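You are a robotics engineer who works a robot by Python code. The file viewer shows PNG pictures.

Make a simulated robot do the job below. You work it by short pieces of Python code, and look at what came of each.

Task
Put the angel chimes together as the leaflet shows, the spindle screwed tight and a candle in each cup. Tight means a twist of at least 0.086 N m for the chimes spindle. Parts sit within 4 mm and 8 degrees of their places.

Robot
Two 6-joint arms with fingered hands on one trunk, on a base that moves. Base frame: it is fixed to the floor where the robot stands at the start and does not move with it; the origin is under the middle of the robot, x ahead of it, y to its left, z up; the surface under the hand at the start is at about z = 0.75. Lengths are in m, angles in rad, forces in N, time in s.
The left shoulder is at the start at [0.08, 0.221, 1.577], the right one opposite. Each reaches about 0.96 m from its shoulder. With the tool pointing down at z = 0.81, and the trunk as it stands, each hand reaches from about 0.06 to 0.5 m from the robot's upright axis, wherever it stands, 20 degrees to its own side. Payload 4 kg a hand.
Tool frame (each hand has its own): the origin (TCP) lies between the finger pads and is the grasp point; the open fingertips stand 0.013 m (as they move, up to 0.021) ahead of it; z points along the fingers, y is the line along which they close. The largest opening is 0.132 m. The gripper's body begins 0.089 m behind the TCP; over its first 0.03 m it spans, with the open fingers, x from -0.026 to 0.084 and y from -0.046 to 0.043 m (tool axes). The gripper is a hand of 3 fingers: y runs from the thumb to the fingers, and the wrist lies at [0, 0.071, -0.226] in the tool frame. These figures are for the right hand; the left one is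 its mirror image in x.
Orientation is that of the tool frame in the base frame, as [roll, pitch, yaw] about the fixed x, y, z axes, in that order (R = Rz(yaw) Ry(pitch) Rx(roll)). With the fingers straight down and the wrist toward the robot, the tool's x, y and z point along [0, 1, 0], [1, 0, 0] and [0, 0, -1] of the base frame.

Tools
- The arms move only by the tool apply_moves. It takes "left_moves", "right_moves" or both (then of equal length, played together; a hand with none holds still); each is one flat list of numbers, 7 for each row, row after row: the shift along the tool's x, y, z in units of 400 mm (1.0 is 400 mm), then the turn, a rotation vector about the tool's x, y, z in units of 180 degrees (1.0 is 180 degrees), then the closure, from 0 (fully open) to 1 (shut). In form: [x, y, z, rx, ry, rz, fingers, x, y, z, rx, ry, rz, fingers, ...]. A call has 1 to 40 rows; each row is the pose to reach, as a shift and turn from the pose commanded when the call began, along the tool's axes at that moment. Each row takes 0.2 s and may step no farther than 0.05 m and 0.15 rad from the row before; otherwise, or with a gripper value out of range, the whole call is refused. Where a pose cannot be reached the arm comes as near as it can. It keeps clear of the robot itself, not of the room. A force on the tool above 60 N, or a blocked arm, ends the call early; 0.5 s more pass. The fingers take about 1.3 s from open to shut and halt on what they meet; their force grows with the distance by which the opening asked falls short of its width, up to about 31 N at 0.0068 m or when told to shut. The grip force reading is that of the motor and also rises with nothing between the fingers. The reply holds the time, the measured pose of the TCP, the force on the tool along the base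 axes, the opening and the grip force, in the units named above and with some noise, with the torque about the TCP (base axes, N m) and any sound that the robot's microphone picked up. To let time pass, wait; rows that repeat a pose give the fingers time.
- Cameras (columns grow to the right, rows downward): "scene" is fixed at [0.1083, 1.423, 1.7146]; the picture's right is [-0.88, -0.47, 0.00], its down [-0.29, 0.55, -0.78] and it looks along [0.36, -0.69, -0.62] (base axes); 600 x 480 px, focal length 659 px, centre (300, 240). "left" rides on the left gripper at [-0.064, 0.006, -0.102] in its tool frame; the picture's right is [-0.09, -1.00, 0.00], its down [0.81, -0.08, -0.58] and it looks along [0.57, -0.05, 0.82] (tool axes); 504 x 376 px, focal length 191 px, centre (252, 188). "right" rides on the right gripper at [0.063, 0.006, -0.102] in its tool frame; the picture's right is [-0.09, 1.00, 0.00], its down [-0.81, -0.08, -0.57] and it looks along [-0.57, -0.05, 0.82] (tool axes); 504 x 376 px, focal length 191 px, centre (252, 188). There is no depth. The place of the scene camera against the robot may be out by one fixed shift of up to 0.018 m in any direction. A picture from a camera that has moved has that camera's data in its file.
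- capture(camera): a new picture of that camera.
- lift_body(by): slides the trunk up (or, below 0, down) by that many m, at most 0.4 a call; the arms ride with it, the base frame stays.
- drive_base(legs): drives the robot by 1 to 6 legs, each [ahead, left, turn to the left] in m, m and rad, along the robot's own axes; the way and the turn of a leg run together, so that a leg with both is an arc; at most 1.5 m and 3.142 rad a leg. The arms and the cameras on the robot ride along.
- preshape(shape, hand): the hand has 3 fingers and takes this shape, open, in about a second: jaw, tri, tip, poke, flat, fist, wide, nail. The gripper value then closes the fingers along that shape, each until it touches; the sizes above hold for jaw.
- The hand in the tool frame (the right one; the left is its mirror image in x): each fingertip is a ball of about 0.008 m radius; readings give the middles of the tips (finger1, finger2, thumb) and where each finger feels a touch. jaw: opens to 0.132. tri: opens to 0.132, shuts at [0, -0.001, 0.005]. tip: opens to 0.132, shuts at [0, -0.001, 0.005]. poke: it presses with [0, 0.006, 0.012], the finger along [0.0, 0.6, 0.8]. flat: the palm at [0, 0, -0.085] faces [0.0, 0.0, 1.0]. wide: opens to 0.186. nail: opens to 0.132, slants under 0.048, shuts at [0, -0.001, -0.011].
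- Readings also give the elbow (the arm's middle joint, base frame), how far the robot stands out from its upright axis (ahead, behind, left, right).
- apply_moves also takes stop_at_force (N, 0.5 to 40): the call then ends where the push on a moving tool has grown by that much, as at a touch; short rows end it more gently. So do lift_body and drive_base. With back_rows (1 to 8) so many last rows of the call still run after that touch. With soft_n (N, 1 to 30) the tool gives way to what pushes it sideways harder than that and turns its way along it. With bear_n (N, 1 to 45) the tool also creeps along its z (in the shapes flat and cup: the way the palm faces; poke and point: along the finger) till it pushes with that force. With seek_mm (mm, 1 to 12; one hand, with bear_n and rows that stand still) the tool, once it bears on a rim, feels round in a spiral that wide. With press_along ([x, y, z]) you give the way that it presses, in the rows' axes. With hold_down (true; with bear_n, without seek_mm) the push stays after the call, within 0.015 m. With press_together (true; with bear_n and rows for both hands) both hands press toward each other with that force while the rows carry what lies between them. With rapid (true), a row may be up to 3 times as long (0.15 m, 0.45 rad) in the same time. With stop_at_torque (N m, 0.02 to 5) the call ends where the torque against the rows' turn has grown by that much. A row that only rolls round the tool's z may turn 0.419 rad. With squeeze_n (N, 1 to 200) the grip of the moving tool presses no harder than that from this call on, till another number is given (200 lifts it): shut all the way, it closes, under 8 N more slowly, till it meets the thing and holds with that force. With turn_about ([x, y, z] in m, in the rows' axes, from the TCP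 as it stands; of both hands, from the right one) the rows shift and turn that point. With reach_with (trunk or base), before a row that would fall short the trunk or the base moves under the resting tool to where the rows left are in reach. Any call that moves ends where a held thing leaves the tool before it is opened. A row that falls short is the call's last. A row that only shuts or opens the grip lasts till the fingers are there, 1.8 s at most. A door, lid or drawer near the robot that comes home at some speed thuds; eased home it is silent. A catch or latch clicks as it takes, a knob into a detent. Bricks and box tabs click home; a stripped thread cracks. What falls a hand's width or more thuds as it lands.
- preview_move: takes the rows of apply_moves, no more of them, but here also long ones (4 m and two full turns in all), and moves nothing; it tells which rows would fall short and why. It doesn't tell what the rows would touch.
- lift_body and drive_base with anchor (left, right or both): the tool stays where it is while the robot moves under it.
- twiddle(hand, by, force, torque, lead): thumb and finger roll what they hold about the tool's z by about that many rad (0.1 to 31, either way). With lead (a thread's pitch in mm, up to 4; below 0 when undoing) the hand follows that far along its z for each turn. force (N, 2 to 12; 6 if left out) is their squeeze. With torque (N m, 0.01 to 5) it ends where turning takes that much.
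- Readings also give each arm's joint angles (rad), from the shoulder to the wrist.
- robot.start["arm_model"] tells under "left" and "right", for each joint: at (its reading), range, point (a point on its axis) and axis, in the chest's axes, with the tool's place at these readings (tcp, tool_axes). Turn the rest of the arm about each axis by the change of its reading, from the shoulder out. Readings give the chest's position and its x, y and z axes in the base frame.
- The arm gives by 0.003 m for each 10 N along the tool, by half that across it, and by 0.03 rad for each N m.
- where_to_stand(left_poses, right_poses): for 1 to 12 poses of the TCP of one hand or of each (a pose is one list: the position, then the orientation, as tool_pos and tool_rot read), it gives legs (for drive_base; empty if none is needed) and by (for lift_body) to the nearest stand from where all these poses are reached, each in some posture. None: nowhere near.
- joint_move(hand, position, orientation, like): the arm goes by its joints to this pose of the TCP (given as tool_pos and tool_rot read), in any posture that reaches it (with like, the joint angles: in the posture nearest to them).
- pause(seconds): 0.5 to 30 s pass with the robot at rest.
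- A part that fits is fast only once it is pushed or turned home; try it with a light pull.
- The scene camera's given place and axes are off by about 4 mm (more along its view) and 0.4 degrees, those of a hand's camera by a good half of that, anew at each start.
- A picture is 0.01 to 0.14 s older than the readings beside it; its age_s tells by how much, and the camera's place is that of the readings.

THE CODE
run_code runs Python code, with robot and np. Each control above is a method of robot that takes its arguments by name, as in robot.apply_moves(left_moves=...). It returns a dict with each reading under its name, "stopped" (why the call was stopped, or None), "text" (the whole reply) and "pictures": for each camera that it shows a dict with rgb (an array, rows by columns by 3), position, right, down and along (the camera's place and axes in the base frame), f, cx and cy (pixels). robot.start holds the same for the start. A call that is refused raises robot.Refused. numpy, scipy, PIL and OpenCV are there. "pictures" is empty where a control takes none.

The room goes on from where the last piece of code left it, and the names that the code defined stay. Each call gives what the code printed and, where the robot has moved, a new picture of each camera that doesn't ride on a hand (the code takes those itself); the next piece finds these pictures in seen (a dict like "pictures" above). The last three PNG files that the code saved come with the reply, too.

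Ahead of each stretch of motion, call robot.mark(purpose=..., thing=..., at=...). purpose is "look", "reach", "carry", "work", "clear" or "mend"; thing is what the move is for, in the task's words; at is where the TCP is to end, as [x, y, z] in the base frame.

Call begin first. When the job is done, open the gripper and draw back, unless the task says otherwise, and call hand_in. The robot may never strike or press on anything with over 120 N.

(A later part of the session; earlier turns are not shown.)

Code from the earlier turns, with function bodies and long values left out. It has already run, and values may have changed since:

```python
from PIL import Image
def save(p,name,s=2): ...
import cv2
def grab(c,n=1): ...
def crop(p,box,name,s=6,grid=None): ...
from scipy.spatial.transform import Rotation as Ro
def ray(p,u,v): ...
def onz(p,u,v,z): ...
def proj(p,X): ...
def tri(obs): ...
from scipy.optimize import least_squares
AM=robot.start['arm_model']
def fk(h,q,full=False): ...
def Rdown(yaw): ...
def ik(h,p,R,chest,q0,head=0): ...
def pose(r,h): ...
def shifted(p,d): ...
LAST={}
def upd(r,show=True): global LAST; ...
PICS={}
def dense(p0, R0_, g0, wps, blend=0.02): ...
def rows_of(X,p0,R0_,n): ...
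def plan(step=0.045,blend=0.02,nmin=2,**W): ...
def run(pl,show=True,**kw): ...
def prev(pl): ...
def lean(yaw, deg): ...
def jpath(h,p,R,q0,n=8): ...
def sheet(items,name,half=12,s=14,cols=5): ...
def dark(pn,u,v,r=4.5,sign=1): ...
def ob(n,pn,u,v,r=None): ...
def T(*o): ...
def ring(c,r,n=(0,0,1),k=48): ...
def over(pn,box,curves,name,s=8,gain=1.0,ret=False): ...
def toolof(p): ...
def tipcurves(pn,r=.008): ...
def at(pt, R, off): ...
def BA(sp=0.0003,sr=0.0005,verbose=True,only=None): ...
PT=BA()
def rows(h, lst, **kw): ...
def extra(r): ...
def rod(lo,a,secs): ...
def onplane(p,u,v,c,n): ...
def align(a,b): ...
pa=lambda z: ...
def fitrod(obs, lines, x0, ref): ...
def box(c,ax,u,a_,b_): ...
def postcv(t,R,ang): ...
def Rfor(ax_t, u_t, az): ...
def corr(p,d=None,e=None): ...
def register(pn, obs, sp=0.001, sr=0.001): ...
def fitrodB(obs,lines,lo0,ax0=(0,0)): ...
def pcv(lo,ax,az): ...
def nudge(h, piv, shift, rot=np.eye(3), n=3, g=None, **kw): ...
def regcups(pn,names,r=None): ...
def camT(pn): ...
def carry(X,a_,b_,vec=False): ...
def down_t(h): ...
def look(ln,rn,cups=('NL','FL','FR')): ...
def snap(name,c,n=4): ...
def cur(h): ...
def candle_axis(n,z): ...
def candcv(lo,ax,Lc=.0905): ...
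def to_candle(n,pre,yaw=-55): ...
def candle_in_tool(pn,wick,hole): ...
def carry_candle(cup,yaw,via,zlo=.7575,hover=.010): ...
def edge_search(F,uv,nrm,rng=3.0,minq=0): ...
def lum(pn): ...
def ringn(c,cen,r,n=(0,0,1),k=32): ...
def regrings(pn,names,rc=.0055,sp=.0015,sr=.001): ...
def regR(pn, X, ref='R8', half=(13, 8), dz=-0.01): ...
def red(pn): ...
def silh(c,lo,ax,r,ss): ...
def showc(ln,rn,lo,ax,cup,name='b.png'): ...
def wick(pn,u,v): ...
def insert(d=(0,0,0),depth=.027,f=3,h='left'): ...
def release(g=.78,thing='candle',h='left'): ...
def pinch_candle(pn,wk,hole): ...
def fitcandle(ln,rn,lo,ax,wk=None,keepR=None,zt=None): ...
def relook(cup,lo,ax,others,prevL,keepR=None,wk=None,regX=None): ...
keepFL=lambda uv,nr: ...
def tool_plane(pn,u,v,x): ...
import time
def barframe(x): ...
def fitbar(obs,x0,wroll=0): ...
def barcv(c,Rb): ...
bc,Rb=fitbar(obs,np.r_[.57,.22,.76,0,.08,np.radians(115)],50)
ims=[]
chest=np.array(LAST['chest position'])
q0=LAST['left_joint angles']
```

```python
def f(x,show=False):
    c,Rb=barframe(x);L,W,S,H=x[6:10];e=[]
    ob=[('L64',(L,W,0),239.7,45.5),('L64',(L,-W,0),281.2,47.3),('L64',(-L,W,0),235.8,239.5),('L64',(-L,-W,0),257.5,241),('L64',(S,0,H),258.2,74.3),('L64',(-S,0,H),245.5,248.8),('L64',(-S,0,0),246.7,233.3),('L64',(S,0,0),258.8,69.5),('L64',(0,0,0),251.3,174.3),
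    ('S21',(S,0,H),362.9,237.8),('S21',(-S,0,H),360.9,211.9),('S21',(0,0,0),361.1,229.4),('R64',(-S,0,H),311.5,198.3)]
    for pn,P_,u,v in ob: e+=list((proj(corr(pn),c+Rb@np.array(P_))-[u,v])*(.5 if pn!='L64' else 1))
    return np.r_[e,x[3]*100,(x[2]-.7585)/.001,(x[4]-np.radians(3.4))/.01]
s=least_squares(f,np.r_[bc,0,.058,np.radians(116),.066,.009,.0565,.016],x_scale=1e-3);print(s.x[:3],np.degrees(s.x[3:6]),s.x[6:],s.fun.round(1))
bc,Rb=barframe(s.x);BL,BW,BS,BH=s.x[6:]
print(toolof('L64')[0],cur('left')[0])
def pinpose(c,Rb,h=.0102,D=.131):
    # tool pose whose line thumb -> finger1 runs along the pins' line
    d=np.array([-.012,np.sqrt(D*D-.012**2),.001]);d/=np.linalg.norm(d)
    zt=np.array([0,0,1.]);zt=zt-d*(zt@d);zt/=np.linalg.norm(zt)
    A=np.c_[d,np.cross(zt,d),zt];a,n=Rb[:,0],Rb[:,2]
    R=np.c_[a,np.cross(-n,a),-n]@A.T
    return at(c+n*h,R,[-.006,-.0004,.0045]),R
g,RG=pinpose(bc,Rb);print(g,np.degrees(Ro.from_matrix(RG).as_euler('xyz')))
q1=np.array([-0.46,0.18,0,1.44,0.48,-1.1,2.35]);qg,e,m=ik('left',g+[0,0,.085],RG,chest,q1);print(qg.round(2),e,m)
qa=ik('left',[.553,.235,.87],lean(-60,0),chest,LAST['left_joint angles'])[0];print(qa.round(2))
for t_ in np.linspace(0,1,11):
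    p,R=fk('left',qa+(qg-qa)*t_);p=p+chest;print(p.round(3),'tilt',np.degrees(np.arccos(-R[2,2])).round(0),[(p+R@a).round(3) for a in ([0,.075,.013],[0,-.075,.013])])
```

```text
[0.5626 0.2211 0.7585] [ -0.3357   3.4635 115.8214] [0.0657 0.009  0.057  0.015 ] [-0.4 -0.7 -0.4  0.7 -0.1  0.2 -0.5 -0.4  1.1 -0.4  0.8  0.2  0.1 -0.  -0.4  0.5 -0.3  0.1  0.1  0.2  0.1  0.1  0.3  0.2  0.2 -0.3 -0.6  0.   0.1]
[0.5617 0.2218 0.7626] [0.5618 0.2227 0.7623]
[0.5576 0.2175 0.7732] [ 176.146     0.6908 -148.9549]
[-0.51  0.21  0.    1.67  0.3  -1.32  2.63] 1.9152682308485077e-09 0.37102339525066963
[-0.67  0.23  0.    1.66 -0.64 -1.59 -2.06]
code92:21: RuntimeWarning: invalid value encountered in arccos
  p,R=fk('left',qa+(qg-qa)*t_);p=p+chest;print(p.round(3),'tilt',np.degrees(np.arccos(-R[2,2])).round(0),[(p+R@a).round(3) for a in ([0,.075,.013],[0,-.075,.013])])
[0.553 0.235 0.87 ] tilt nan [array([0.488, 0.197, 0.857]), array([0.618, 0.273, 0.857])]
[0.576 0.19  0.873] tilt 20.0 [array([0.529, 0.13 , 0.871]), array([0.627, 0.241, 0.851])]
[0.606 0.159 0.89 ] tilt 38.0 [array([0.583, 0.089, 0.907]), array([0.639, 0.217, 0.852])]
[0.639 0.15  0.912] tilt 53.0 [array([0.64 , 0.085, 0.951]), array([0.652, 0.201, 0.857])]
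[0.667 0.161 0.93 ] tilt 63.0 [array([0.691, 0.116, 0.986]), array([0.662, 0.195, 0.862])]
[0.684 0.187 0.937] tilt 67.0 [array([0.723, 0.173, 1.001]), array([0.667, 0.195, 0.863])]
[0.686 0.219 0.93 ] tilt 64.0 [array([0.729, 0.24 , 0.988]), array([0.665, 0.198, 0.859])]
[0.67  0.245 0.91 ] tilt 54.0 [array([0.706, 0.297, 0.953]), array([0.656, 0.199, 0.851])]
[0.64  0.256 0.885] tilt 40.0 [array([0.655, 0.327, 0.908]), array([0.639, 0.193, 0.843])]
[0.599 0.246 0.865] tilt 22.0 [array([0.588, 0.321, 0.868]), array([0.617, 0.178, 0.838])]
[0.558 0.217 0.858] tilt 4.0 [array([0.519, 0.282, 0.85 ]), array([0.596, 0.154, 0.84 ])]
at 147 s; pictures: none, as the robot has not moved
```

```python
t0,R0=cur('left');yawg=np.degrees(Ro.from_matrix(RG).as_euler('xyz'))[2]%360
Ea=Ro.from_matrix(Rdown(-66).T@R0).as_rotvec();Eb=Ro.from_matrix(Rdown(yawg).T@RG).as_rotvec()
N=37;hov=g+[0,0,.03];W=[]
ss=lambda x:np.clip(x,0,1)**2*(3-2*np.clip(x,0,1))
for k in range(1,N+1):
    s=k/N;w=np.array([min(1,(i+.5)/2.5,(N-i-.5)/2.5) for i in range(N)]).cumsum();sy=w[k-1]/w[-1]
    yaw=-66+(yawg+66)*sy;b=np.exp(-((yaw-35)/70)**2)*ss(s/.15)*ss((1-s)/.2)
    R=Rdown(yaw)@Ro.from_rotvec(Ea*(1-sy)+Eb*sy+np.array([np.radians(-16)*b,0,0])).as_matrix()
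    p=t0+(hov-t0)*ss(s);p=p+np.array([-.025,.03,.06])*ss(s/.2)*ss((1-s)/.22)
    W.append((p,R,.88+(.075-.88)*ss((s-.6)/.3)))
q=np.array(LAST['left_joint angles'])
for p,R,c_ in W[::3]:
    q,e,m=ik('left',p,R,chest,q);print(p.round(3),q.round(2),round(e,4),round(m,2),round(c_,2))
rv_prev=np.zeros(3);out=[]
for p,R,c_ in W:
    rv=Ro.from_matrix(R0.T@R).as_rotvec();n_=np.linalg.norm(rv)
    alt=rv*(n_-2*np.pi)/n_
    if np.linalg.norm(alt-rv_prev)<np.linalg.norm(rv-rv_prev): rv=alt
    rv_prev=rv;out.append(np.r_[R0.T@(p-t0)/.4,rv/np.pi,c_])
out=np.array(out);print(max(np.linalg.norm(Ro.from_matrix(W[i][1].T@W[i+1][1]).as_rotvec()) for i in range(N-1)),out[-1])
plT={'left_moves':out};r=prev(plT)
```

```text
[0.561 0.224 0.765] [-0.68  0.26  0.    1.32 -0.65 -1.33 -1.95] 0.0 0.68 0.88
[0.548 0.239 0.797] [-0.65  0.27  0.    1.4  -0.62 -1.62 -1.75] 0.0 0.38 0.88
[0.537 0.252 0.826] [-0.59  0.28  0.    1.49 -0.54 -1.9  -1.48] 0.0 0.11 0.88
[0.536 0.252 0.83 ] [-0.53  0.25  0.    1.53 -0.38 -2.01 -1.11] 0.0095 0.0 0.88
[0.536 0.251 0.834] [-0.5   0.18  0.    1.61 -0.2  -2.01 -0.67] 0.0296 0.0 0.88
[0.535 0.251 0.839] [-0.51  0.14  0.    1.65 -0.03 -2.01 -0.17] 0.0436 0.0 0.88
[0.535 0.25  0.844] [-0.52  0.15  0.    1.64  0.17 -2.01  0.36] 0.0513 0.0 0.88
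[0.534 0.249 0.848] [-0.49  0.21  0.    1.59  0.4  -2.01  0.85] 0.0427 0.0 0.88
[0.534 0.249 0.853] [-0.45  0.26  0.    1.57  0.59 -2.01  1.27] 0.0132 0.0 0.75
[0.533 0.248 0.857] [-0.42  0.24  0.    1.62  0.66 -1.87  1.63] 0.0 0.14 0.45
[0.537 0.243 0.85 ] [-0.43  0.19  0.    1.66  0.6  -1.62  1.97] 0.0 0.39 0.16
[0.55  0.227 0.821] [-0.48  0.18  0.    1.59  0.45 -1.32  2.32] 0.0 0.68 0.07
[0.558 0.217 0.803] [-0.51  0.19  0.    1.53  0.31 -1.17  2.58] 0.0 0.42 0.07
0.14502420060270693 [ 0.0033  0.0152 -0.1024  0.0156  0.0273 -1.5387  0.075 ]
[37] left hand would fall short: row 10, 11, 12, 13, 14, 15, 16, 17, 18, 19, 20, 21, 22, 23, 24, 25, 26, 27, 28, 29, 30, 31, 32, 33, 34, 35, 36, 37 (row 10: joint 5 at its end (1 is at the shoulder); short by 0.002 m and 0.122 rad; another posture of the arm reaches the last pose; with reach_with the robot looks for a place from which the rows are in reach)
left fingertips at the last pose, as now bent (base frame): [[0.565, 0.231, 0.813], [0.544, 0.219, 0.813], [0.565, 0.208, 0.813]]
at 147 s; pictures: scene
```

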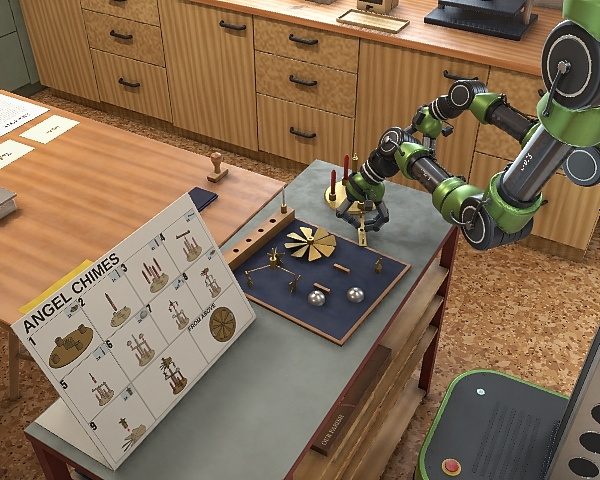

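```python
def torows(W,t0,R0):
    rv_prev=np.zeros(3);out=[]
    for p,R,c_ in W:
        rv=Ro.from_matrix(R0.T@R).as_rotvec();n_=max(np.linalg.norm(rv),1e-9)
        alt=rv*(n_-2*np.pi)/n_
        if np.linalg.norm(alt-rv_prev)<np.linalg.norm(rv-rv_prev): rv=alt
        rv_prev=rv;out.append(np.r_[R0.T@(p-t0)/.4,rv/np.pi,c_])
    return np.array(out)
W=[]
for k in range(1,N+1):
    s=k/N;sy=w[k-1]/w[-1]
    yaw=-66+(yawg+66)*sy;b=np.exp(-((yaw-55)/75)**2)*ss(s/.15)*ss((1-s)/.2)
    R=Rdown(yaw)@Ro.from_rotvec(Ea*(1-sy)+Eb*sy+np.array([np.radians(22)*b,0,0])).as_matrix()
    p=t0+(hov-t0)*ss(s);p=p+np.array([-.02,.025,.05])*ss(s/.2)*ss((1-s)/.22)
    W.append((p,R,.88+(.075-.88)*ss((s-.6)/.3)))
q=np.array(LAST['left_joint angles'])
for p,R,c_ in W[::3]:
    q,e,m=ik('left',p,R,chest,q);print(p.round(3),q.round(2),round(e,4),round(m,2),round(c_,2),'cam',(p+R@[-.064,.006,-.102]).round(3),'wr',(p+R@[0,.071,-.226]).round(3))
print(max(np.linalg.norm(Ro.from_matrix(W[i][1].T@W[i+1][1]).as_rotvec()) for i in range(N-1)))
plT={'left_moves':torows(W,t0,R0)};r=prev(plT)
```

```text
[0.561 0.224 0.765] [-0.68  0.26  0.    1.32 -0.66 -1.33 -1.94] 0.0 0.68 0.88 cam [0.53  0.275 0.869] wr [0.501 0.185 0.991]
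[0.55  0.237 0.792] [-0.71  0.28  0.    1.36 -0.74 -1.61 -1.68] 0.0 0.4 0.88 cam [0.499 0.27  0.896] wr [0.501 0.171 1.014]
[0.542 0.247 0.816] [-0.72  0.35  0.    1.3  -0.8  -1.93 -1.39] 0.0 0.08 0.88 cam [0.478 0.249 0.918] wr [0.516 0.15  1.03 ]
[0.541 0.247 0.82 ] [-0.68  0.51  0.    0.97 -0.72 -2.01 -1.05] 0.0402 0.0 0.88 cam [0.483 0.213 0.92 ] wr [0.558 0.128 1.024]
[0.541 0.246 0.824] [-0.64  1.    0.    0.03 -0.38 -2.01 -0.44] 0.015 0.0 0.88 cam [0.505 0.184 0.921] wr [0.612 0.129 1.017]
[0.54  0.246 0.829] [-0.55  1.01  0.    0.03 -0.08 -2.01 -0.13] 0.0301 0.0 0.88 cam [0.536 0.172 0.924] wr [0.659 0.162 1.016]
[0.54  0.245 0.834] [-0.46  1.01  0.    0.03  0.24 -2.01  0.22] 0.0278 0.0 0.88 cam [0.562 0.176 0.93 ] wr [0.675 0.218 1.026]
[0.539 0.244 0.838] [-0.39  1.02  0.    0.03  0.5  -2.    0.53] 0.0392 0.0 0.88 cam [0.579 0.189 0.938] wr [0.656 0.271 1.043]
[0.539 0.244 0.843] [-0.36  1.01  0.    0.03  0.66 -1.84  0.85] 0.0721 0.0 0.75 cam [0.588 0.203 0.945] wr [0.615 0.302 1.059]
[0.538 0.243 0.847] [-0.36  1.02  0.    0.03  0.74 -1.65  1.21] 0.1006 0.0 0.45 cam [0.596 0.219 0.95 ] wr [0.575 0.312 1.071]
[0.541 0.239 0.842] [-0.39  1.02  0.    0.03  0.72 -1.41  1.6 ] 0.116 0.0 0.16 cam [0.604 0.234 0.945] wr [0.546 0.303 1.07 ]
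[0.552 0.225 0.818] [-0.45  1.    0.    0.03  0.59 -1.09  2.04] 0.1126 0.0 0.07 cam [0.612 0.243 0.921] wr [0.532 0.279 1.048]
[0.558 0.217 0.803] [-0.5   0.99  0.    0.03  0.45 -0.91  2.37] 0.1075 0.0 0.07 cam [0.612 0.249 0.906] wr [0.527 0.264 1.033]
0.14483735723386754
[37] left hand would fall short: row 9, 10, 11, 12, 13, 14, 15, 16, 17, 18, 19, 20, 21, 22, 23, 24, 25, 26, 27, 28, 29, 30, 31, 32, 33, 34, 35, 36, 37 (row 9: joint 5 at its end (1 is at the shoulder); short by 0.003 m and 0.14 rad; another posture of the arm reaches the last pose; with reach_with the robot looks for a place from which the rows are in reach)
left fingertips at the last pose, as now bent (base frame): [[0.565, 0.231, 0.813], [0.544, 0.219, 0.813], [0.565, 0.208, 0.813]]
at 147 s; pictures: scene
```

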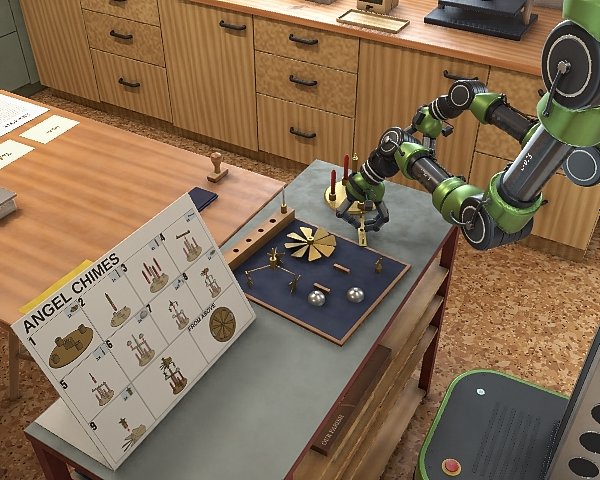

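```python
W=[]
for k in range(1,N+1):
    s=k/N;sy=w[k-1]/w[-1]
    yaw=-66+(yawg+66)*sy;b=np.exp(-((yaw-60)/85)**2)*ss(s/.15)*ss((1-s)/.2)
    # lean the hand toward the shoulder, so that the wrist bends less
    u=np.array([.86,-.51,0]);tl=Ro.from_rotvec(np.cross(u,[0,0,1.])*np.radians(29)*b).as_matrix()
    R=tl@Rdown(yaw)@Ro.from_rotvec(Ea*(1-sy)+Eb*sy).as_matrix()
    p=t0+(hov-t0)*ss(s);p=p+np.array([0,.015,.05])*ss(s/.2)*ss((1-s)/.22)
    W.append((p,R,.88+(.075-.88)*ss((s-.65)/.3)))
q=np.array(LAST['left_joint angles'])
for p,R,c_ in W[::3]:
    q,e,m=ik('left',p,R,chest,q);print(p.round(3),q.round(2),round(e,4),round(m,2),round(c_,2),'cam',(p+R@[-.064,.006,-.102]).round(3),'wr',(p+R@[0,.071,-.226]).round(3))
print(max(np.linalg.norm(Ro.from_matrix(W[i][1].T@W[i+1][1]).as_rotvec()) for i in range(N-1)))
plT={'left_moves':torows(W,t0,R0)};r=prev(plT)
```

```text
[0.562 0.223 0.765] [-0.68  0.26  0.    1.32 -0.66 -1.32 -1.94] 0.0 0.68 0.88 cam [0.53  0.275 0.869] wr [0.501 0.185 0.991]
[0.562 0.231 0.792] [-0.68  0.26  0.    1.39 -0.7  -1.54 -1.65] 0.0 0.46 0.88 cam [0.507 0.273 0.89 ] wr [0.502 0.185 1.016]
[0.561 0.237 0.816] [-0.66  0.25  0.    1.48 -0.67 -1.76 -1.31] 0.0 0.25 0.88 cam [0.485 0.263 0.906] wr [0.505 0.195 1.042]
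[0.561 0.237 0.82 ] [-0.63  0.23  0.    1.52 -0.53 -1.89 -0.92] 0.0 0.12 0.88 cam [0.474 0.244 0.903] wr [0.509 0.21  1.049]
[0.561 0.236 0.824] [-0.59  0.2   0.    1.59 -0.31 -1.95 -0.52] 0.0 0.05 0.88 cam [0.473 0.225 0.906] wr [0.51  0.235 1.055]
[0.56  0.236 0.829] [-0.53  0.17  0.    1.64 -0.05 -1.97 -0.14] 0.0 0.04 0.88 cam [0.483 0.211 0.918] wr [0.514 0.262 1.059]
[0.56  0.235 0.834] [-0.47  0.16  0.    1.65  0.21 -1.97  0.25] 0.0 0.04 0.88 cam [0.504 0.201 0.935] wr [0.524 0.284 1.063]
[0.559 0.234 0.838] [-0.43  0.18  0.    1.64  0.45 -1.94  0.66] 0.0 0.07 0.88 cam [0.534 0.197 0.95 ] wr [0.539 0.299 1.066]
[0.559 0.234 0.843] [-0.41  0.2   0.    1.62  0.62 -1.86  1.09] 0.0 0.15 0.86 cam [0.568 0.2   0.958] wr [0.55  0.305 1.069]
[0.558 0.233 0.847] [-0.4   0.21  0.    1.62  0.67 -1.71  1.5 ] 0.0 0.29 0.65 cam [0.596 0.211 0.959] wr [0.552 0.306 1.073]
[0.558 0.23  0.842] [-0.43  0.2   0.    1.62  0.61 -1.52  1.9 ] 0.0 0.48 0.33 cam [0.613 0.227 0.949] wr [0.546 0.297 1.069]
[0.558 0.222 0.818] [-0.48  0.2   0.    1.56  0.45 -1.3   2.31] 0.0 0.69 0.1 cam [0.617 0.24  0.921] wr [0.536 0.277 1.047]
[0.558 0.217 0.803] [-0.51  0.19  0.    1.53  0.31 -1.17  2.58] 0.0 0.42 0.07 cam [0.612 0.249 0.906] wr [0.527 0.264 1.033]
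0.14739613255919756
[37] every row is in reach
left fingertips at the last pose, as now bent (base frame): [[0.565, 0.231, 0.813], [0.544, 0.219, 0.813], [0.565, 0.208, 0.813]]
at 147 s; pictures: scene
```

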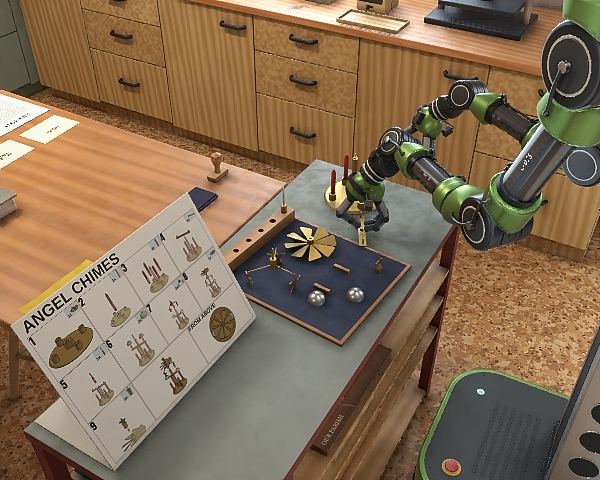

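```python
robot.mark(purpose='mend',thing='bar',at=g.tolist())
r=run(plT);extra(r);time.sleep(.6)
snap('L65','left',4);snap('R65','right',4);regR('R65',PT['FR']);snap('S22','scene',3)
def barcv(c,Rb):
    a,n=Rb[:,0],Rb[:,2]
    return [box(c,n,a,2*BL,2*BW),box(c,n,a,.0093,.0067),np.array([c+a*BS,c+a*BS+n*BH]),np.array([c-a*BS,c-a*BS+n*BH])]
over('L65',(80,80,420,260),barcv(bc,Rb)+tipcurves('L65'),'a.png',5);over('R65',(280,175,380,255),barcv(bc,Rb),'c.png',10)
crop(PICS['S22'],(325,175,405,255),'b.png',12,10)
t,R=toolof('L65');print(t,g,[Rb.T@(t+R@a-bc) for a in PICS['L65']['tips']])
```

```text
t 155.0 stopped: None
  left [0.5595, 0.2186, 0.8013] [ 176.41    0.8  -149.2 ] F [-0.5, 0.4, 0.3] M [-0.01, -0.01, 0.01] gap 0.1233 g 0.1
  right [0.5534, -0.0258, 0.8206] [ 179.62   30.08 -125.36] F [-0.2, 0.9, -0.1] M [0.02, -0.03, 0.01] gap 0.1318 g 0.1
   left_fingertips [[-0.012, 0.0684, 0.0049], [0.0118, 0.0694, 0.005], [0.0001, -0.0703, 0.0045]]
   right_fingertips [[0.0129, 0.0738, 0.0045], [-0.0122, 0.0744, 0.0051], [-0.0008, -0.0755, 0.004]]
   left joints allow a turn about the tool's z of [1.571, -0.349]
R65 shift [ 0.02 -0.36]
[0.5583 0.217  0.802 ] [0.5576 0.2175 0.7732] [array([ 0.0701, -0.0005,  0.039 ]), array([0.0689, 0.0233, 0.0388]), array([-0.0692, -0.0008,  0.0386])]
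at 155 s; pictures: scene, a.png, c.png, b.png
```

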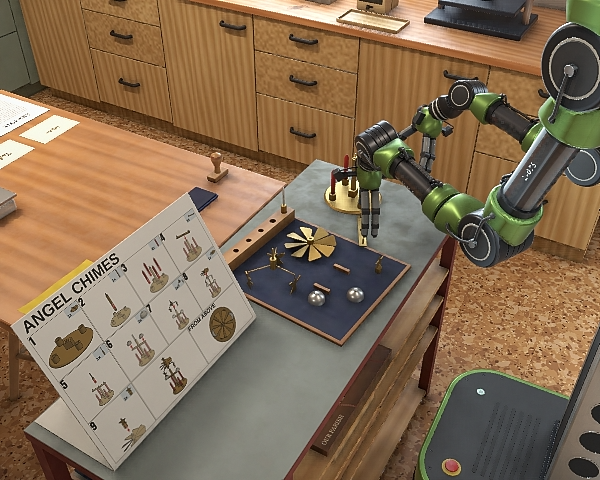

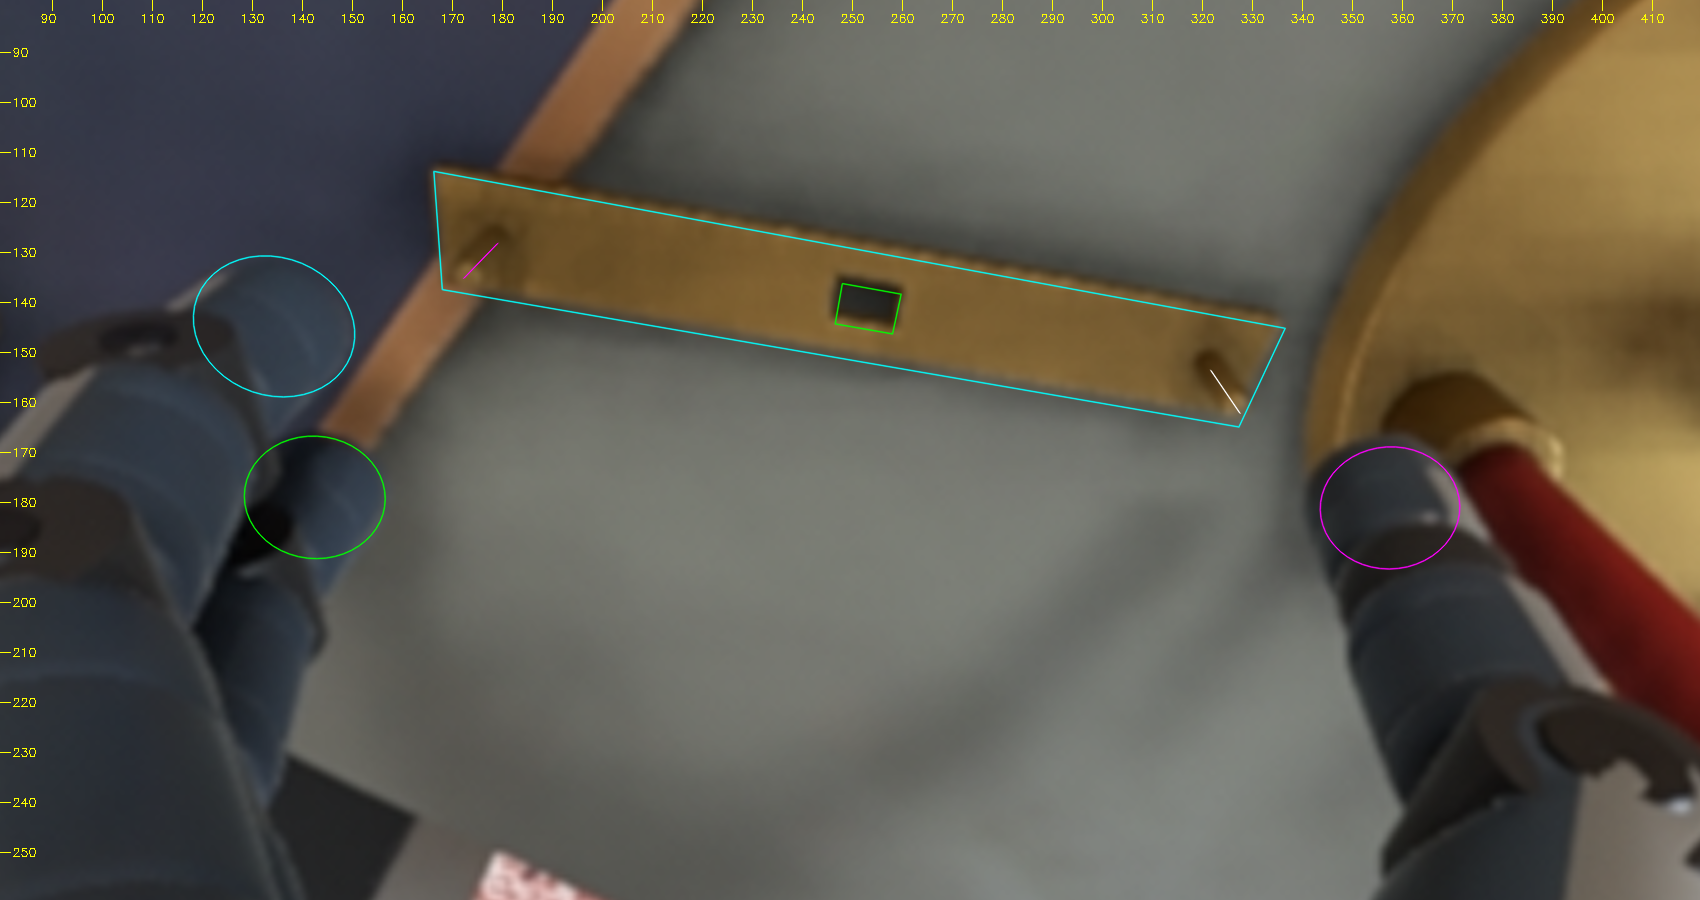

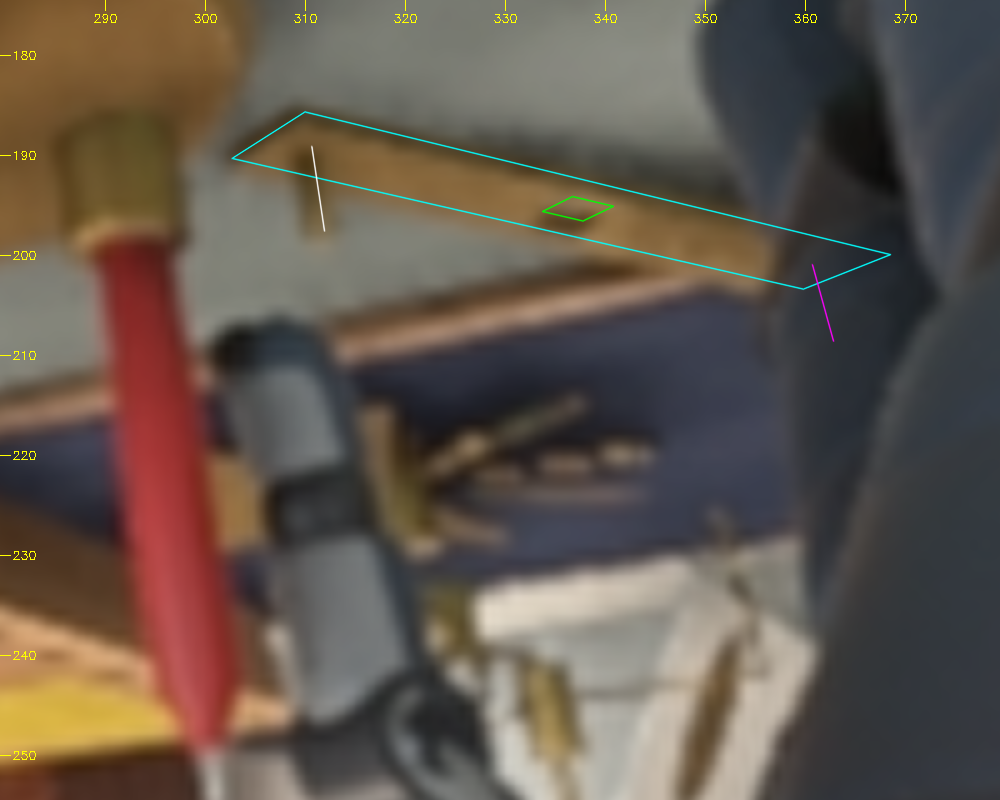

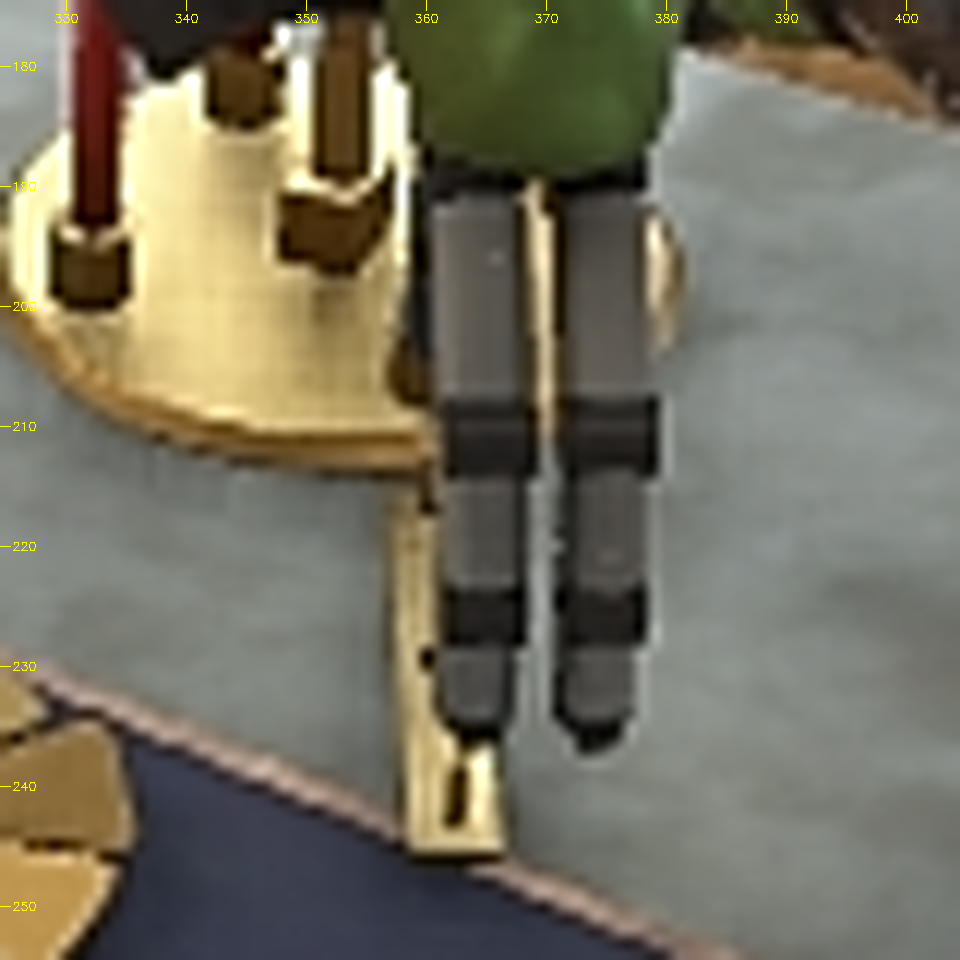

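```python
robot.mark(purpose='mend',thing='bar',at=g.tolist())
r=rows('left',[([0,0,-z],.075) for z in (.006,.012,.018,.023,.0265,.0275)],stop_at_force=2.5);extra(r);time.sleep(.5)
snap('L66','left',4);snap('R66','right',4);regR('R66',PT['FR']);snap('S23','scene',3)
over('L66',(80,100,420,230),barcv(bc,Rb)+tipcurves('L66'),'a.png',5);over('R66',(280,170,350,230),barcv(bc,Rb),'c.png',12)
crop(PICS['S23'],(340,205,390,260),'b.png',16,10)
t,R=toolof('L66');print(t,g,[Rb.T@(t+R@a-bc) for a in PICS['L66']['tips']])
```

```text
t 156.8 stopped: None
  left [0.5583, 0.2178, 0.7733] [ 176.3     0.69 -149.14] F [0.1, -0.5, 0.6] M [0.01, 0.01, 0.02] gap 0.1233 g 0.0
  right [0.5534, -0.0258, 0.8206] [ 179.62   30.08 -125.36] F [0.7, -0.7, 0.3] M [-0.03, -0.02, 0.0] gap 0.1318 g 0.1
   left_fingertips [[-0.012, 0.0684, 0.0049], [0.0118, 0.0694, 0.005], [0.0001, -0.0703, 0.0045]]
   right_fingertips [[0.0129, 0.0738, 0.0045], [-0.0122, 0.0744, 0.0051], [-0.0008, -0.0755, 0.004]]
   left joints allow a turn about the tool's z of [1.745, -0.349]
R66 shift [ 0.03 -0.36]
[0.5576 0.2166 0.7748] [0.5576 0.2175 0.7732] [array([0.0683, 0.0004, 0.0119]), array([0.0672, 0.0242, 0.0117]), array([-0.0709,  0.0003,  0.0115])]
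at 157 s; pictures: scene, a.png, c.png, b.png
```

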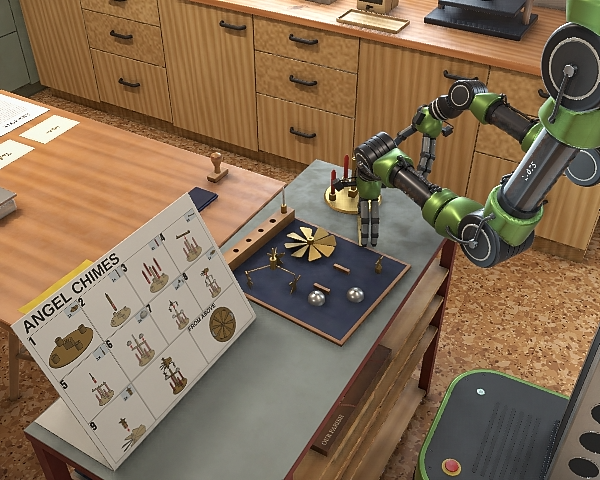

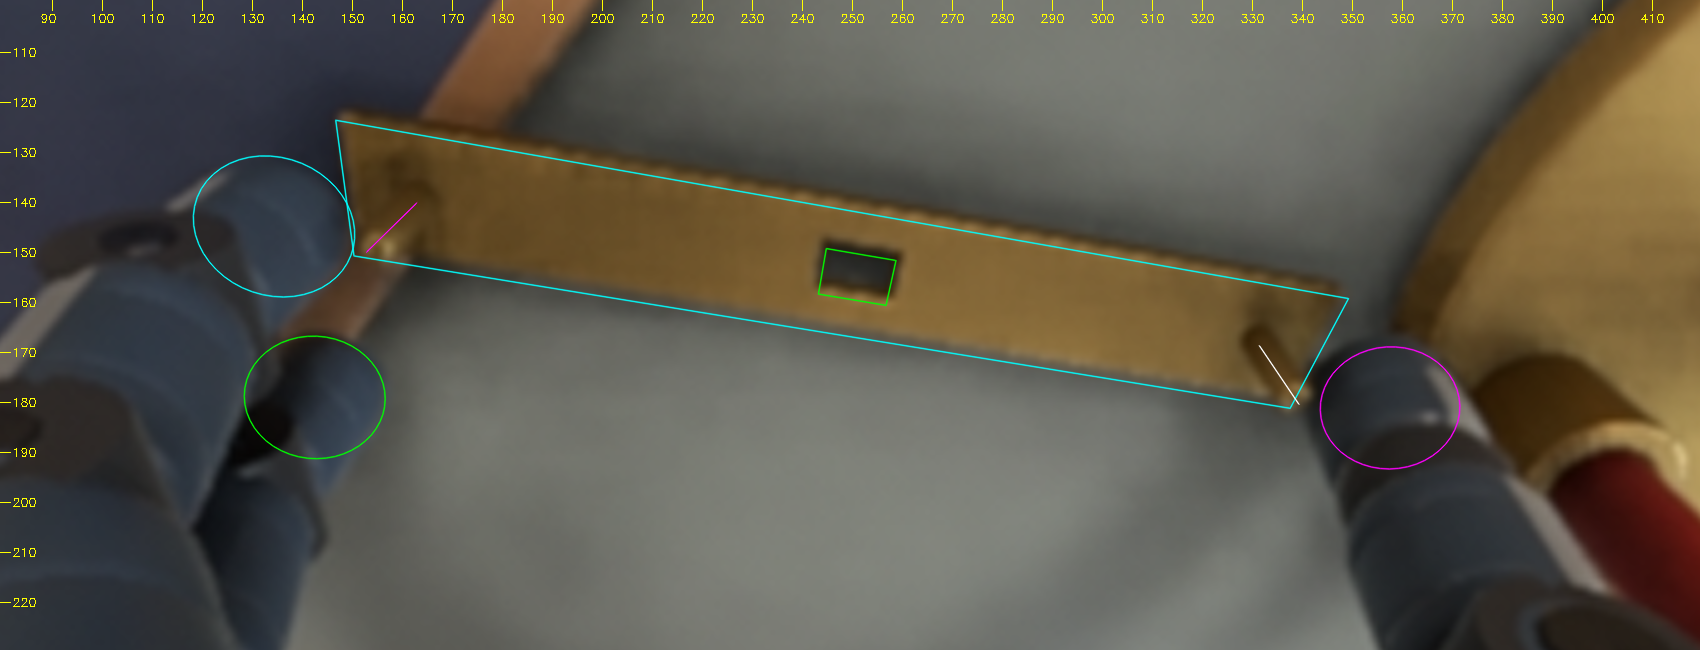

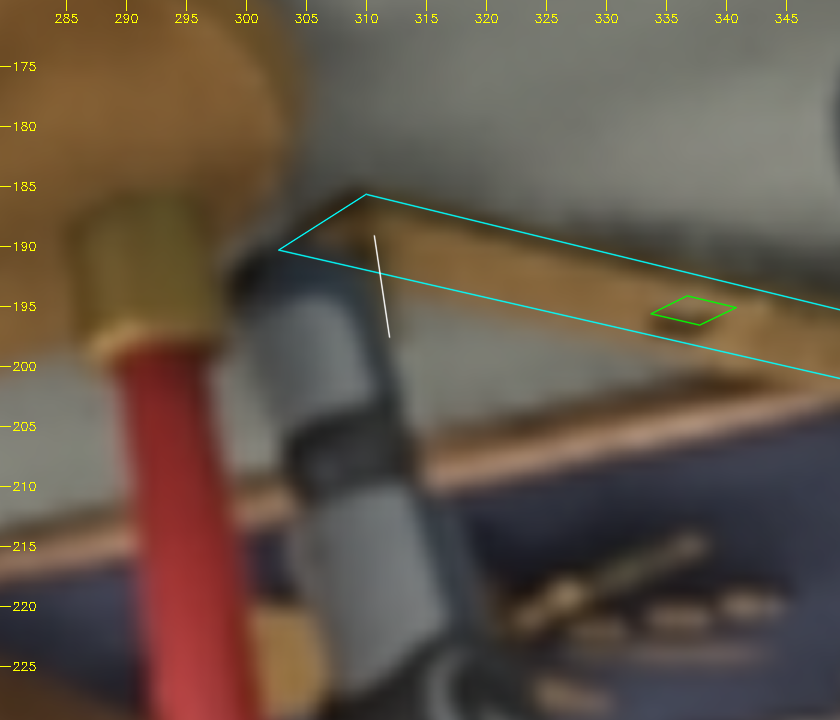

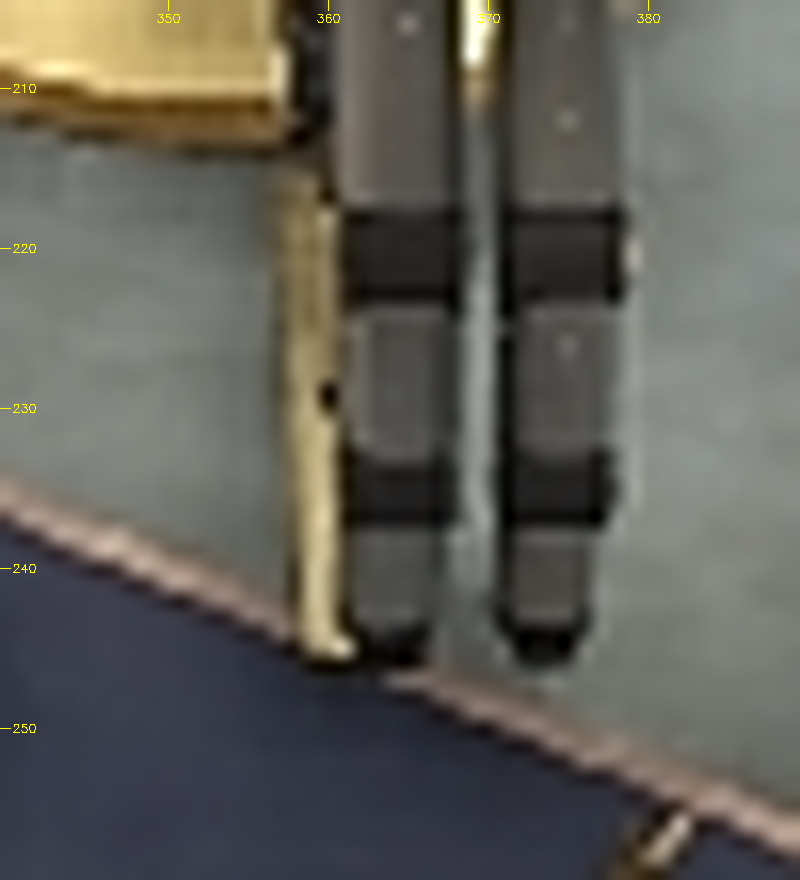

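```python
t,R=toolof('L66');tp=[t+R@a for a in PICS['L66']['tips']]
def balls(pn,tp,r=.0076): return [ring(c,r,c-corr(pn)['position']) for c in tp]
a=over('S23',(350,225,385,255),balls('S23',tp)+barcv(bc,Rb),'',24,1.5,True)
b=over('S21',(350,225,385,255),balls('S23',tp)+barcv(bc,Rb),'',24,1.,True)
Image.fromarray(np.hstack([a,b])).save('b.png')
a=over('R66',(290,178,325,208),balls('R66',tp)+barcv(bc,Rb),'',24,1.5,True)
b=over('R65',(290,178,325,208),balls('R66',tp)+barcv(bc,Rb),'',24,1.5,True)
Image.fromarray(np.hstack([a,b])).save('c.png')
a=over('L66',(110,115,180,185),tipcurves('L66',.0076),'',12,1.6,True)
b=over('L66',(315,140,385,210),tipcurves('L66',.0076),'',12,1.6,True)
Image.fromarray(np.hstack([a,b])).save('a.png')
```

```text
at 157 s; pictures: b.png, c.png, a.png
```

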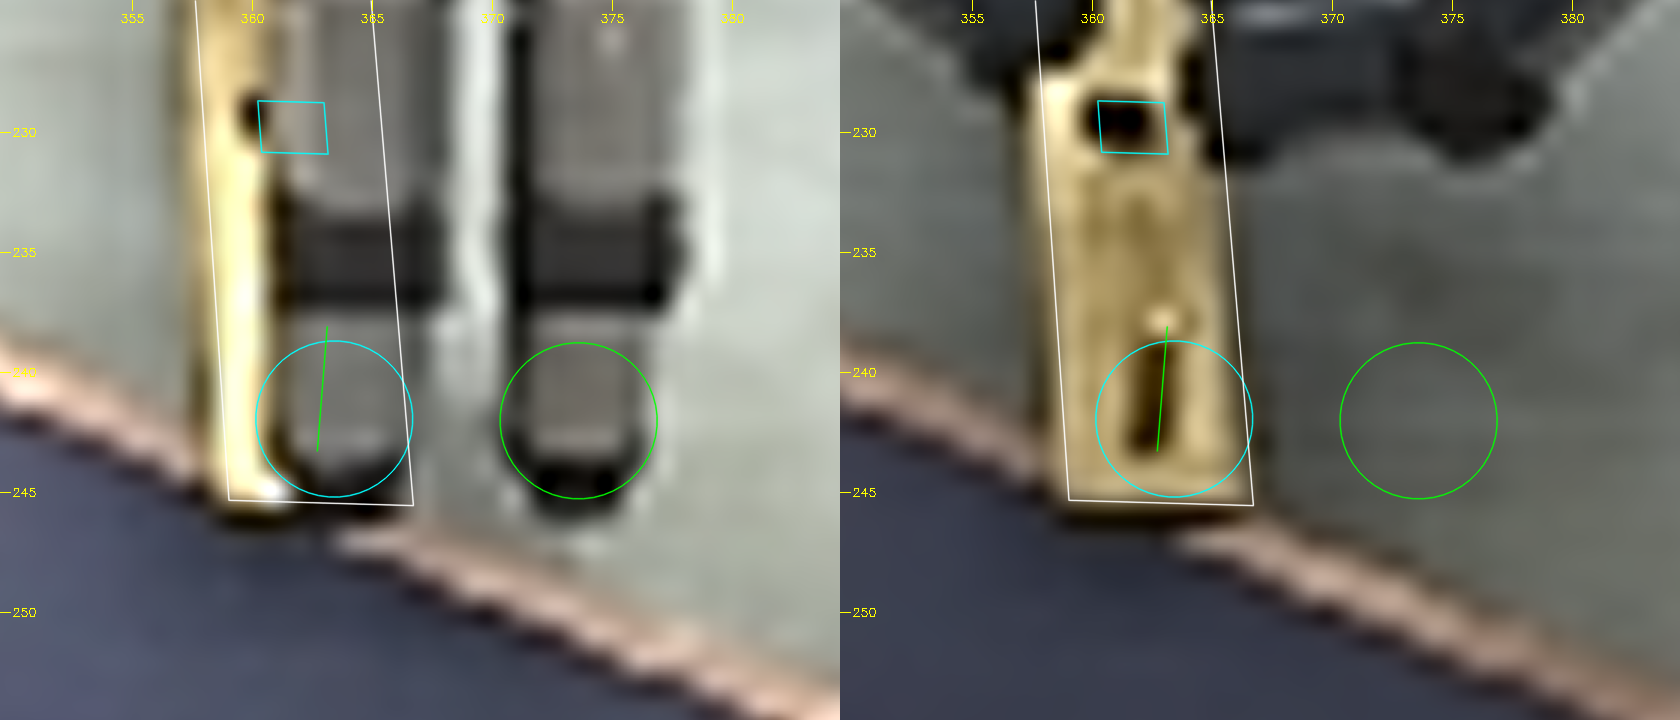

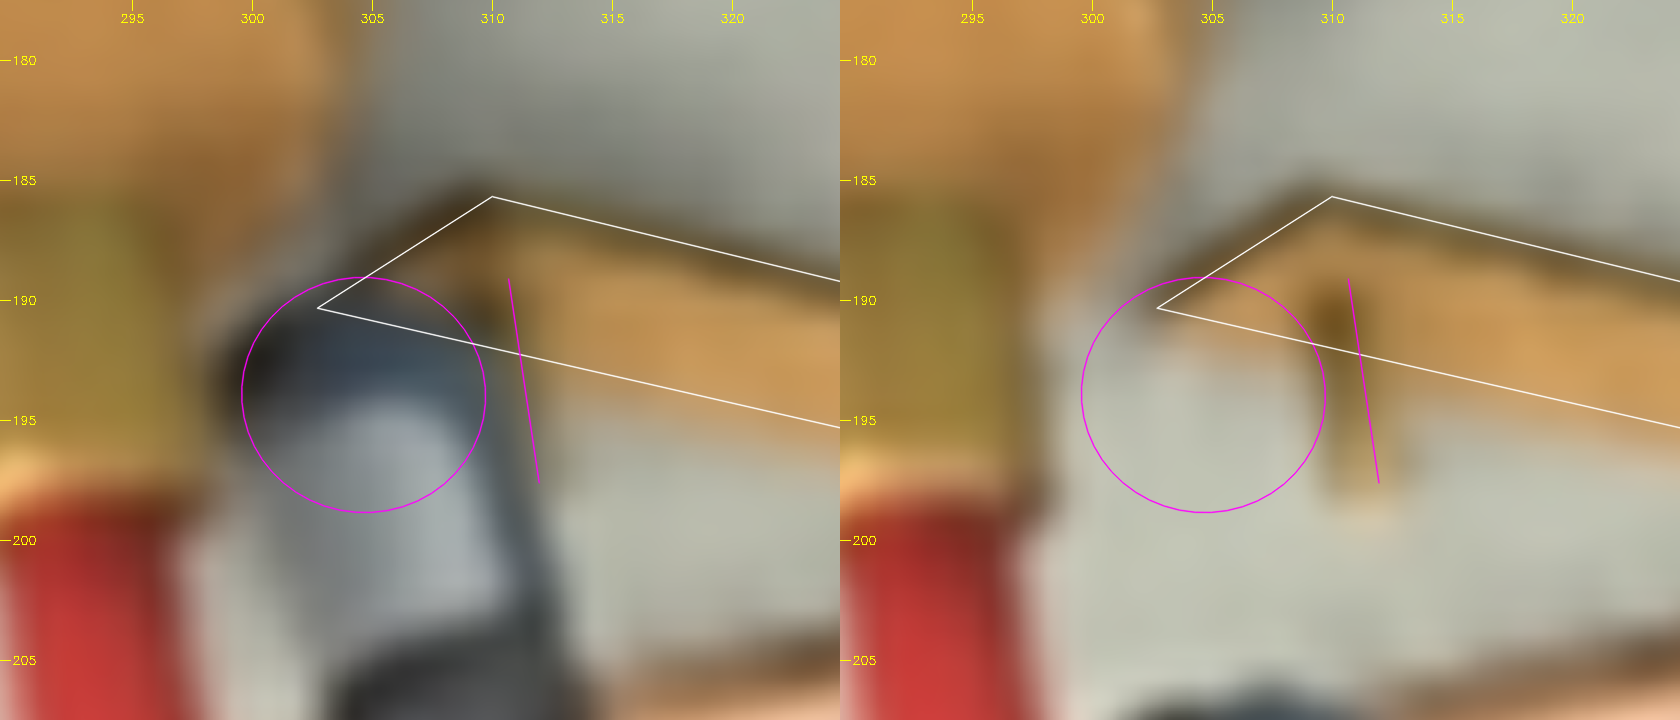

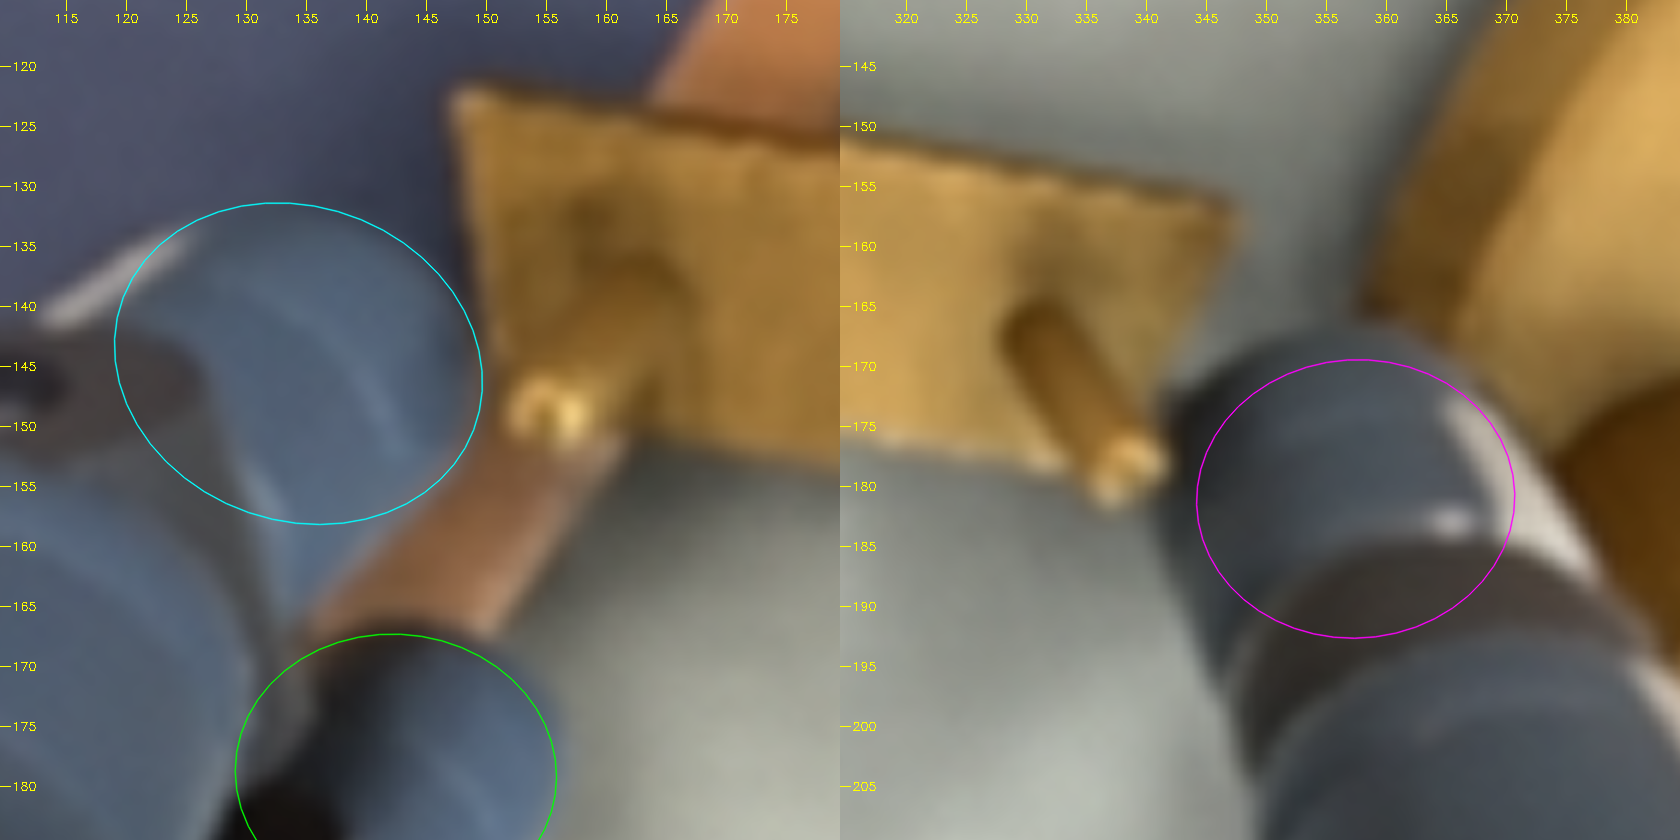

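```python
d=-Rb[:,1]*.0012+Rb[:,0]*.0006+[0,0,-.0008]
robot.mark(purpose='mend',thing='bar',at=(cur('left')[0]+d).tolist())
r=rows('left',[(d,.075),(d,.075),(d,1.0)],squeeze_n=6);extra(r);time.sleep(.4)
snap('L67','left',4);snap('R67','right',4);regR('R67',PT['FR']);snap('S24','scene',3)
over('L67',(80,100,420,230),barcv(bc,Rb)+tipcurves('L67',.0076),'a.png',5,1.3)
t,R=toolof('L67');print(t,[Rb.T@(t+R@a-bc) for a in PICS['L67']['tips']])
```

```text
t 158.2 stopped: None
  left [0.5597, 0.219, 0.7738] [ 176.3     0.69 -149.14] F [0.4, -0.3, -0.4] M [0.04, -0.03, -0.01] gap 0.1156 g 0.1
  right [0.5534, -0.0258, 0.8207] [ 179.62   30.08 -125.36] F [0.3, -0.2, 0.3] M [0.0, 0.02, 0.03] gap 0.1318 g 0.1
   left_mean force [-0.2, 0.04, -0.14]
   left_fingertips [[-0.0117, 0.0681, 0.0048], [0.0128, 0.0587, 0.0047], [-0.0002, -0.0687, 0.0039]]
   right_mean force [0.08, 0.17, 0.14]
   right_fingertips [[0.0129, 0.0738, 0.0045], [-0.0122, 0.0744, 0.0051], [-0.0008, -0.0755, 0.004]]
   left joints allow a turn about the tool's z of [1.745, -0.349]
R67 shift [ 0.03 -0.36]
[0.5569 0.2182 0.7756] [array([0.0698, 0.0008, 0.0127]), array([0.0582, 0.0243, 0.0128]), array([-0.0675, -0.    ,  0.0127])]
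at 159 s; pictures: scene, a.png
```

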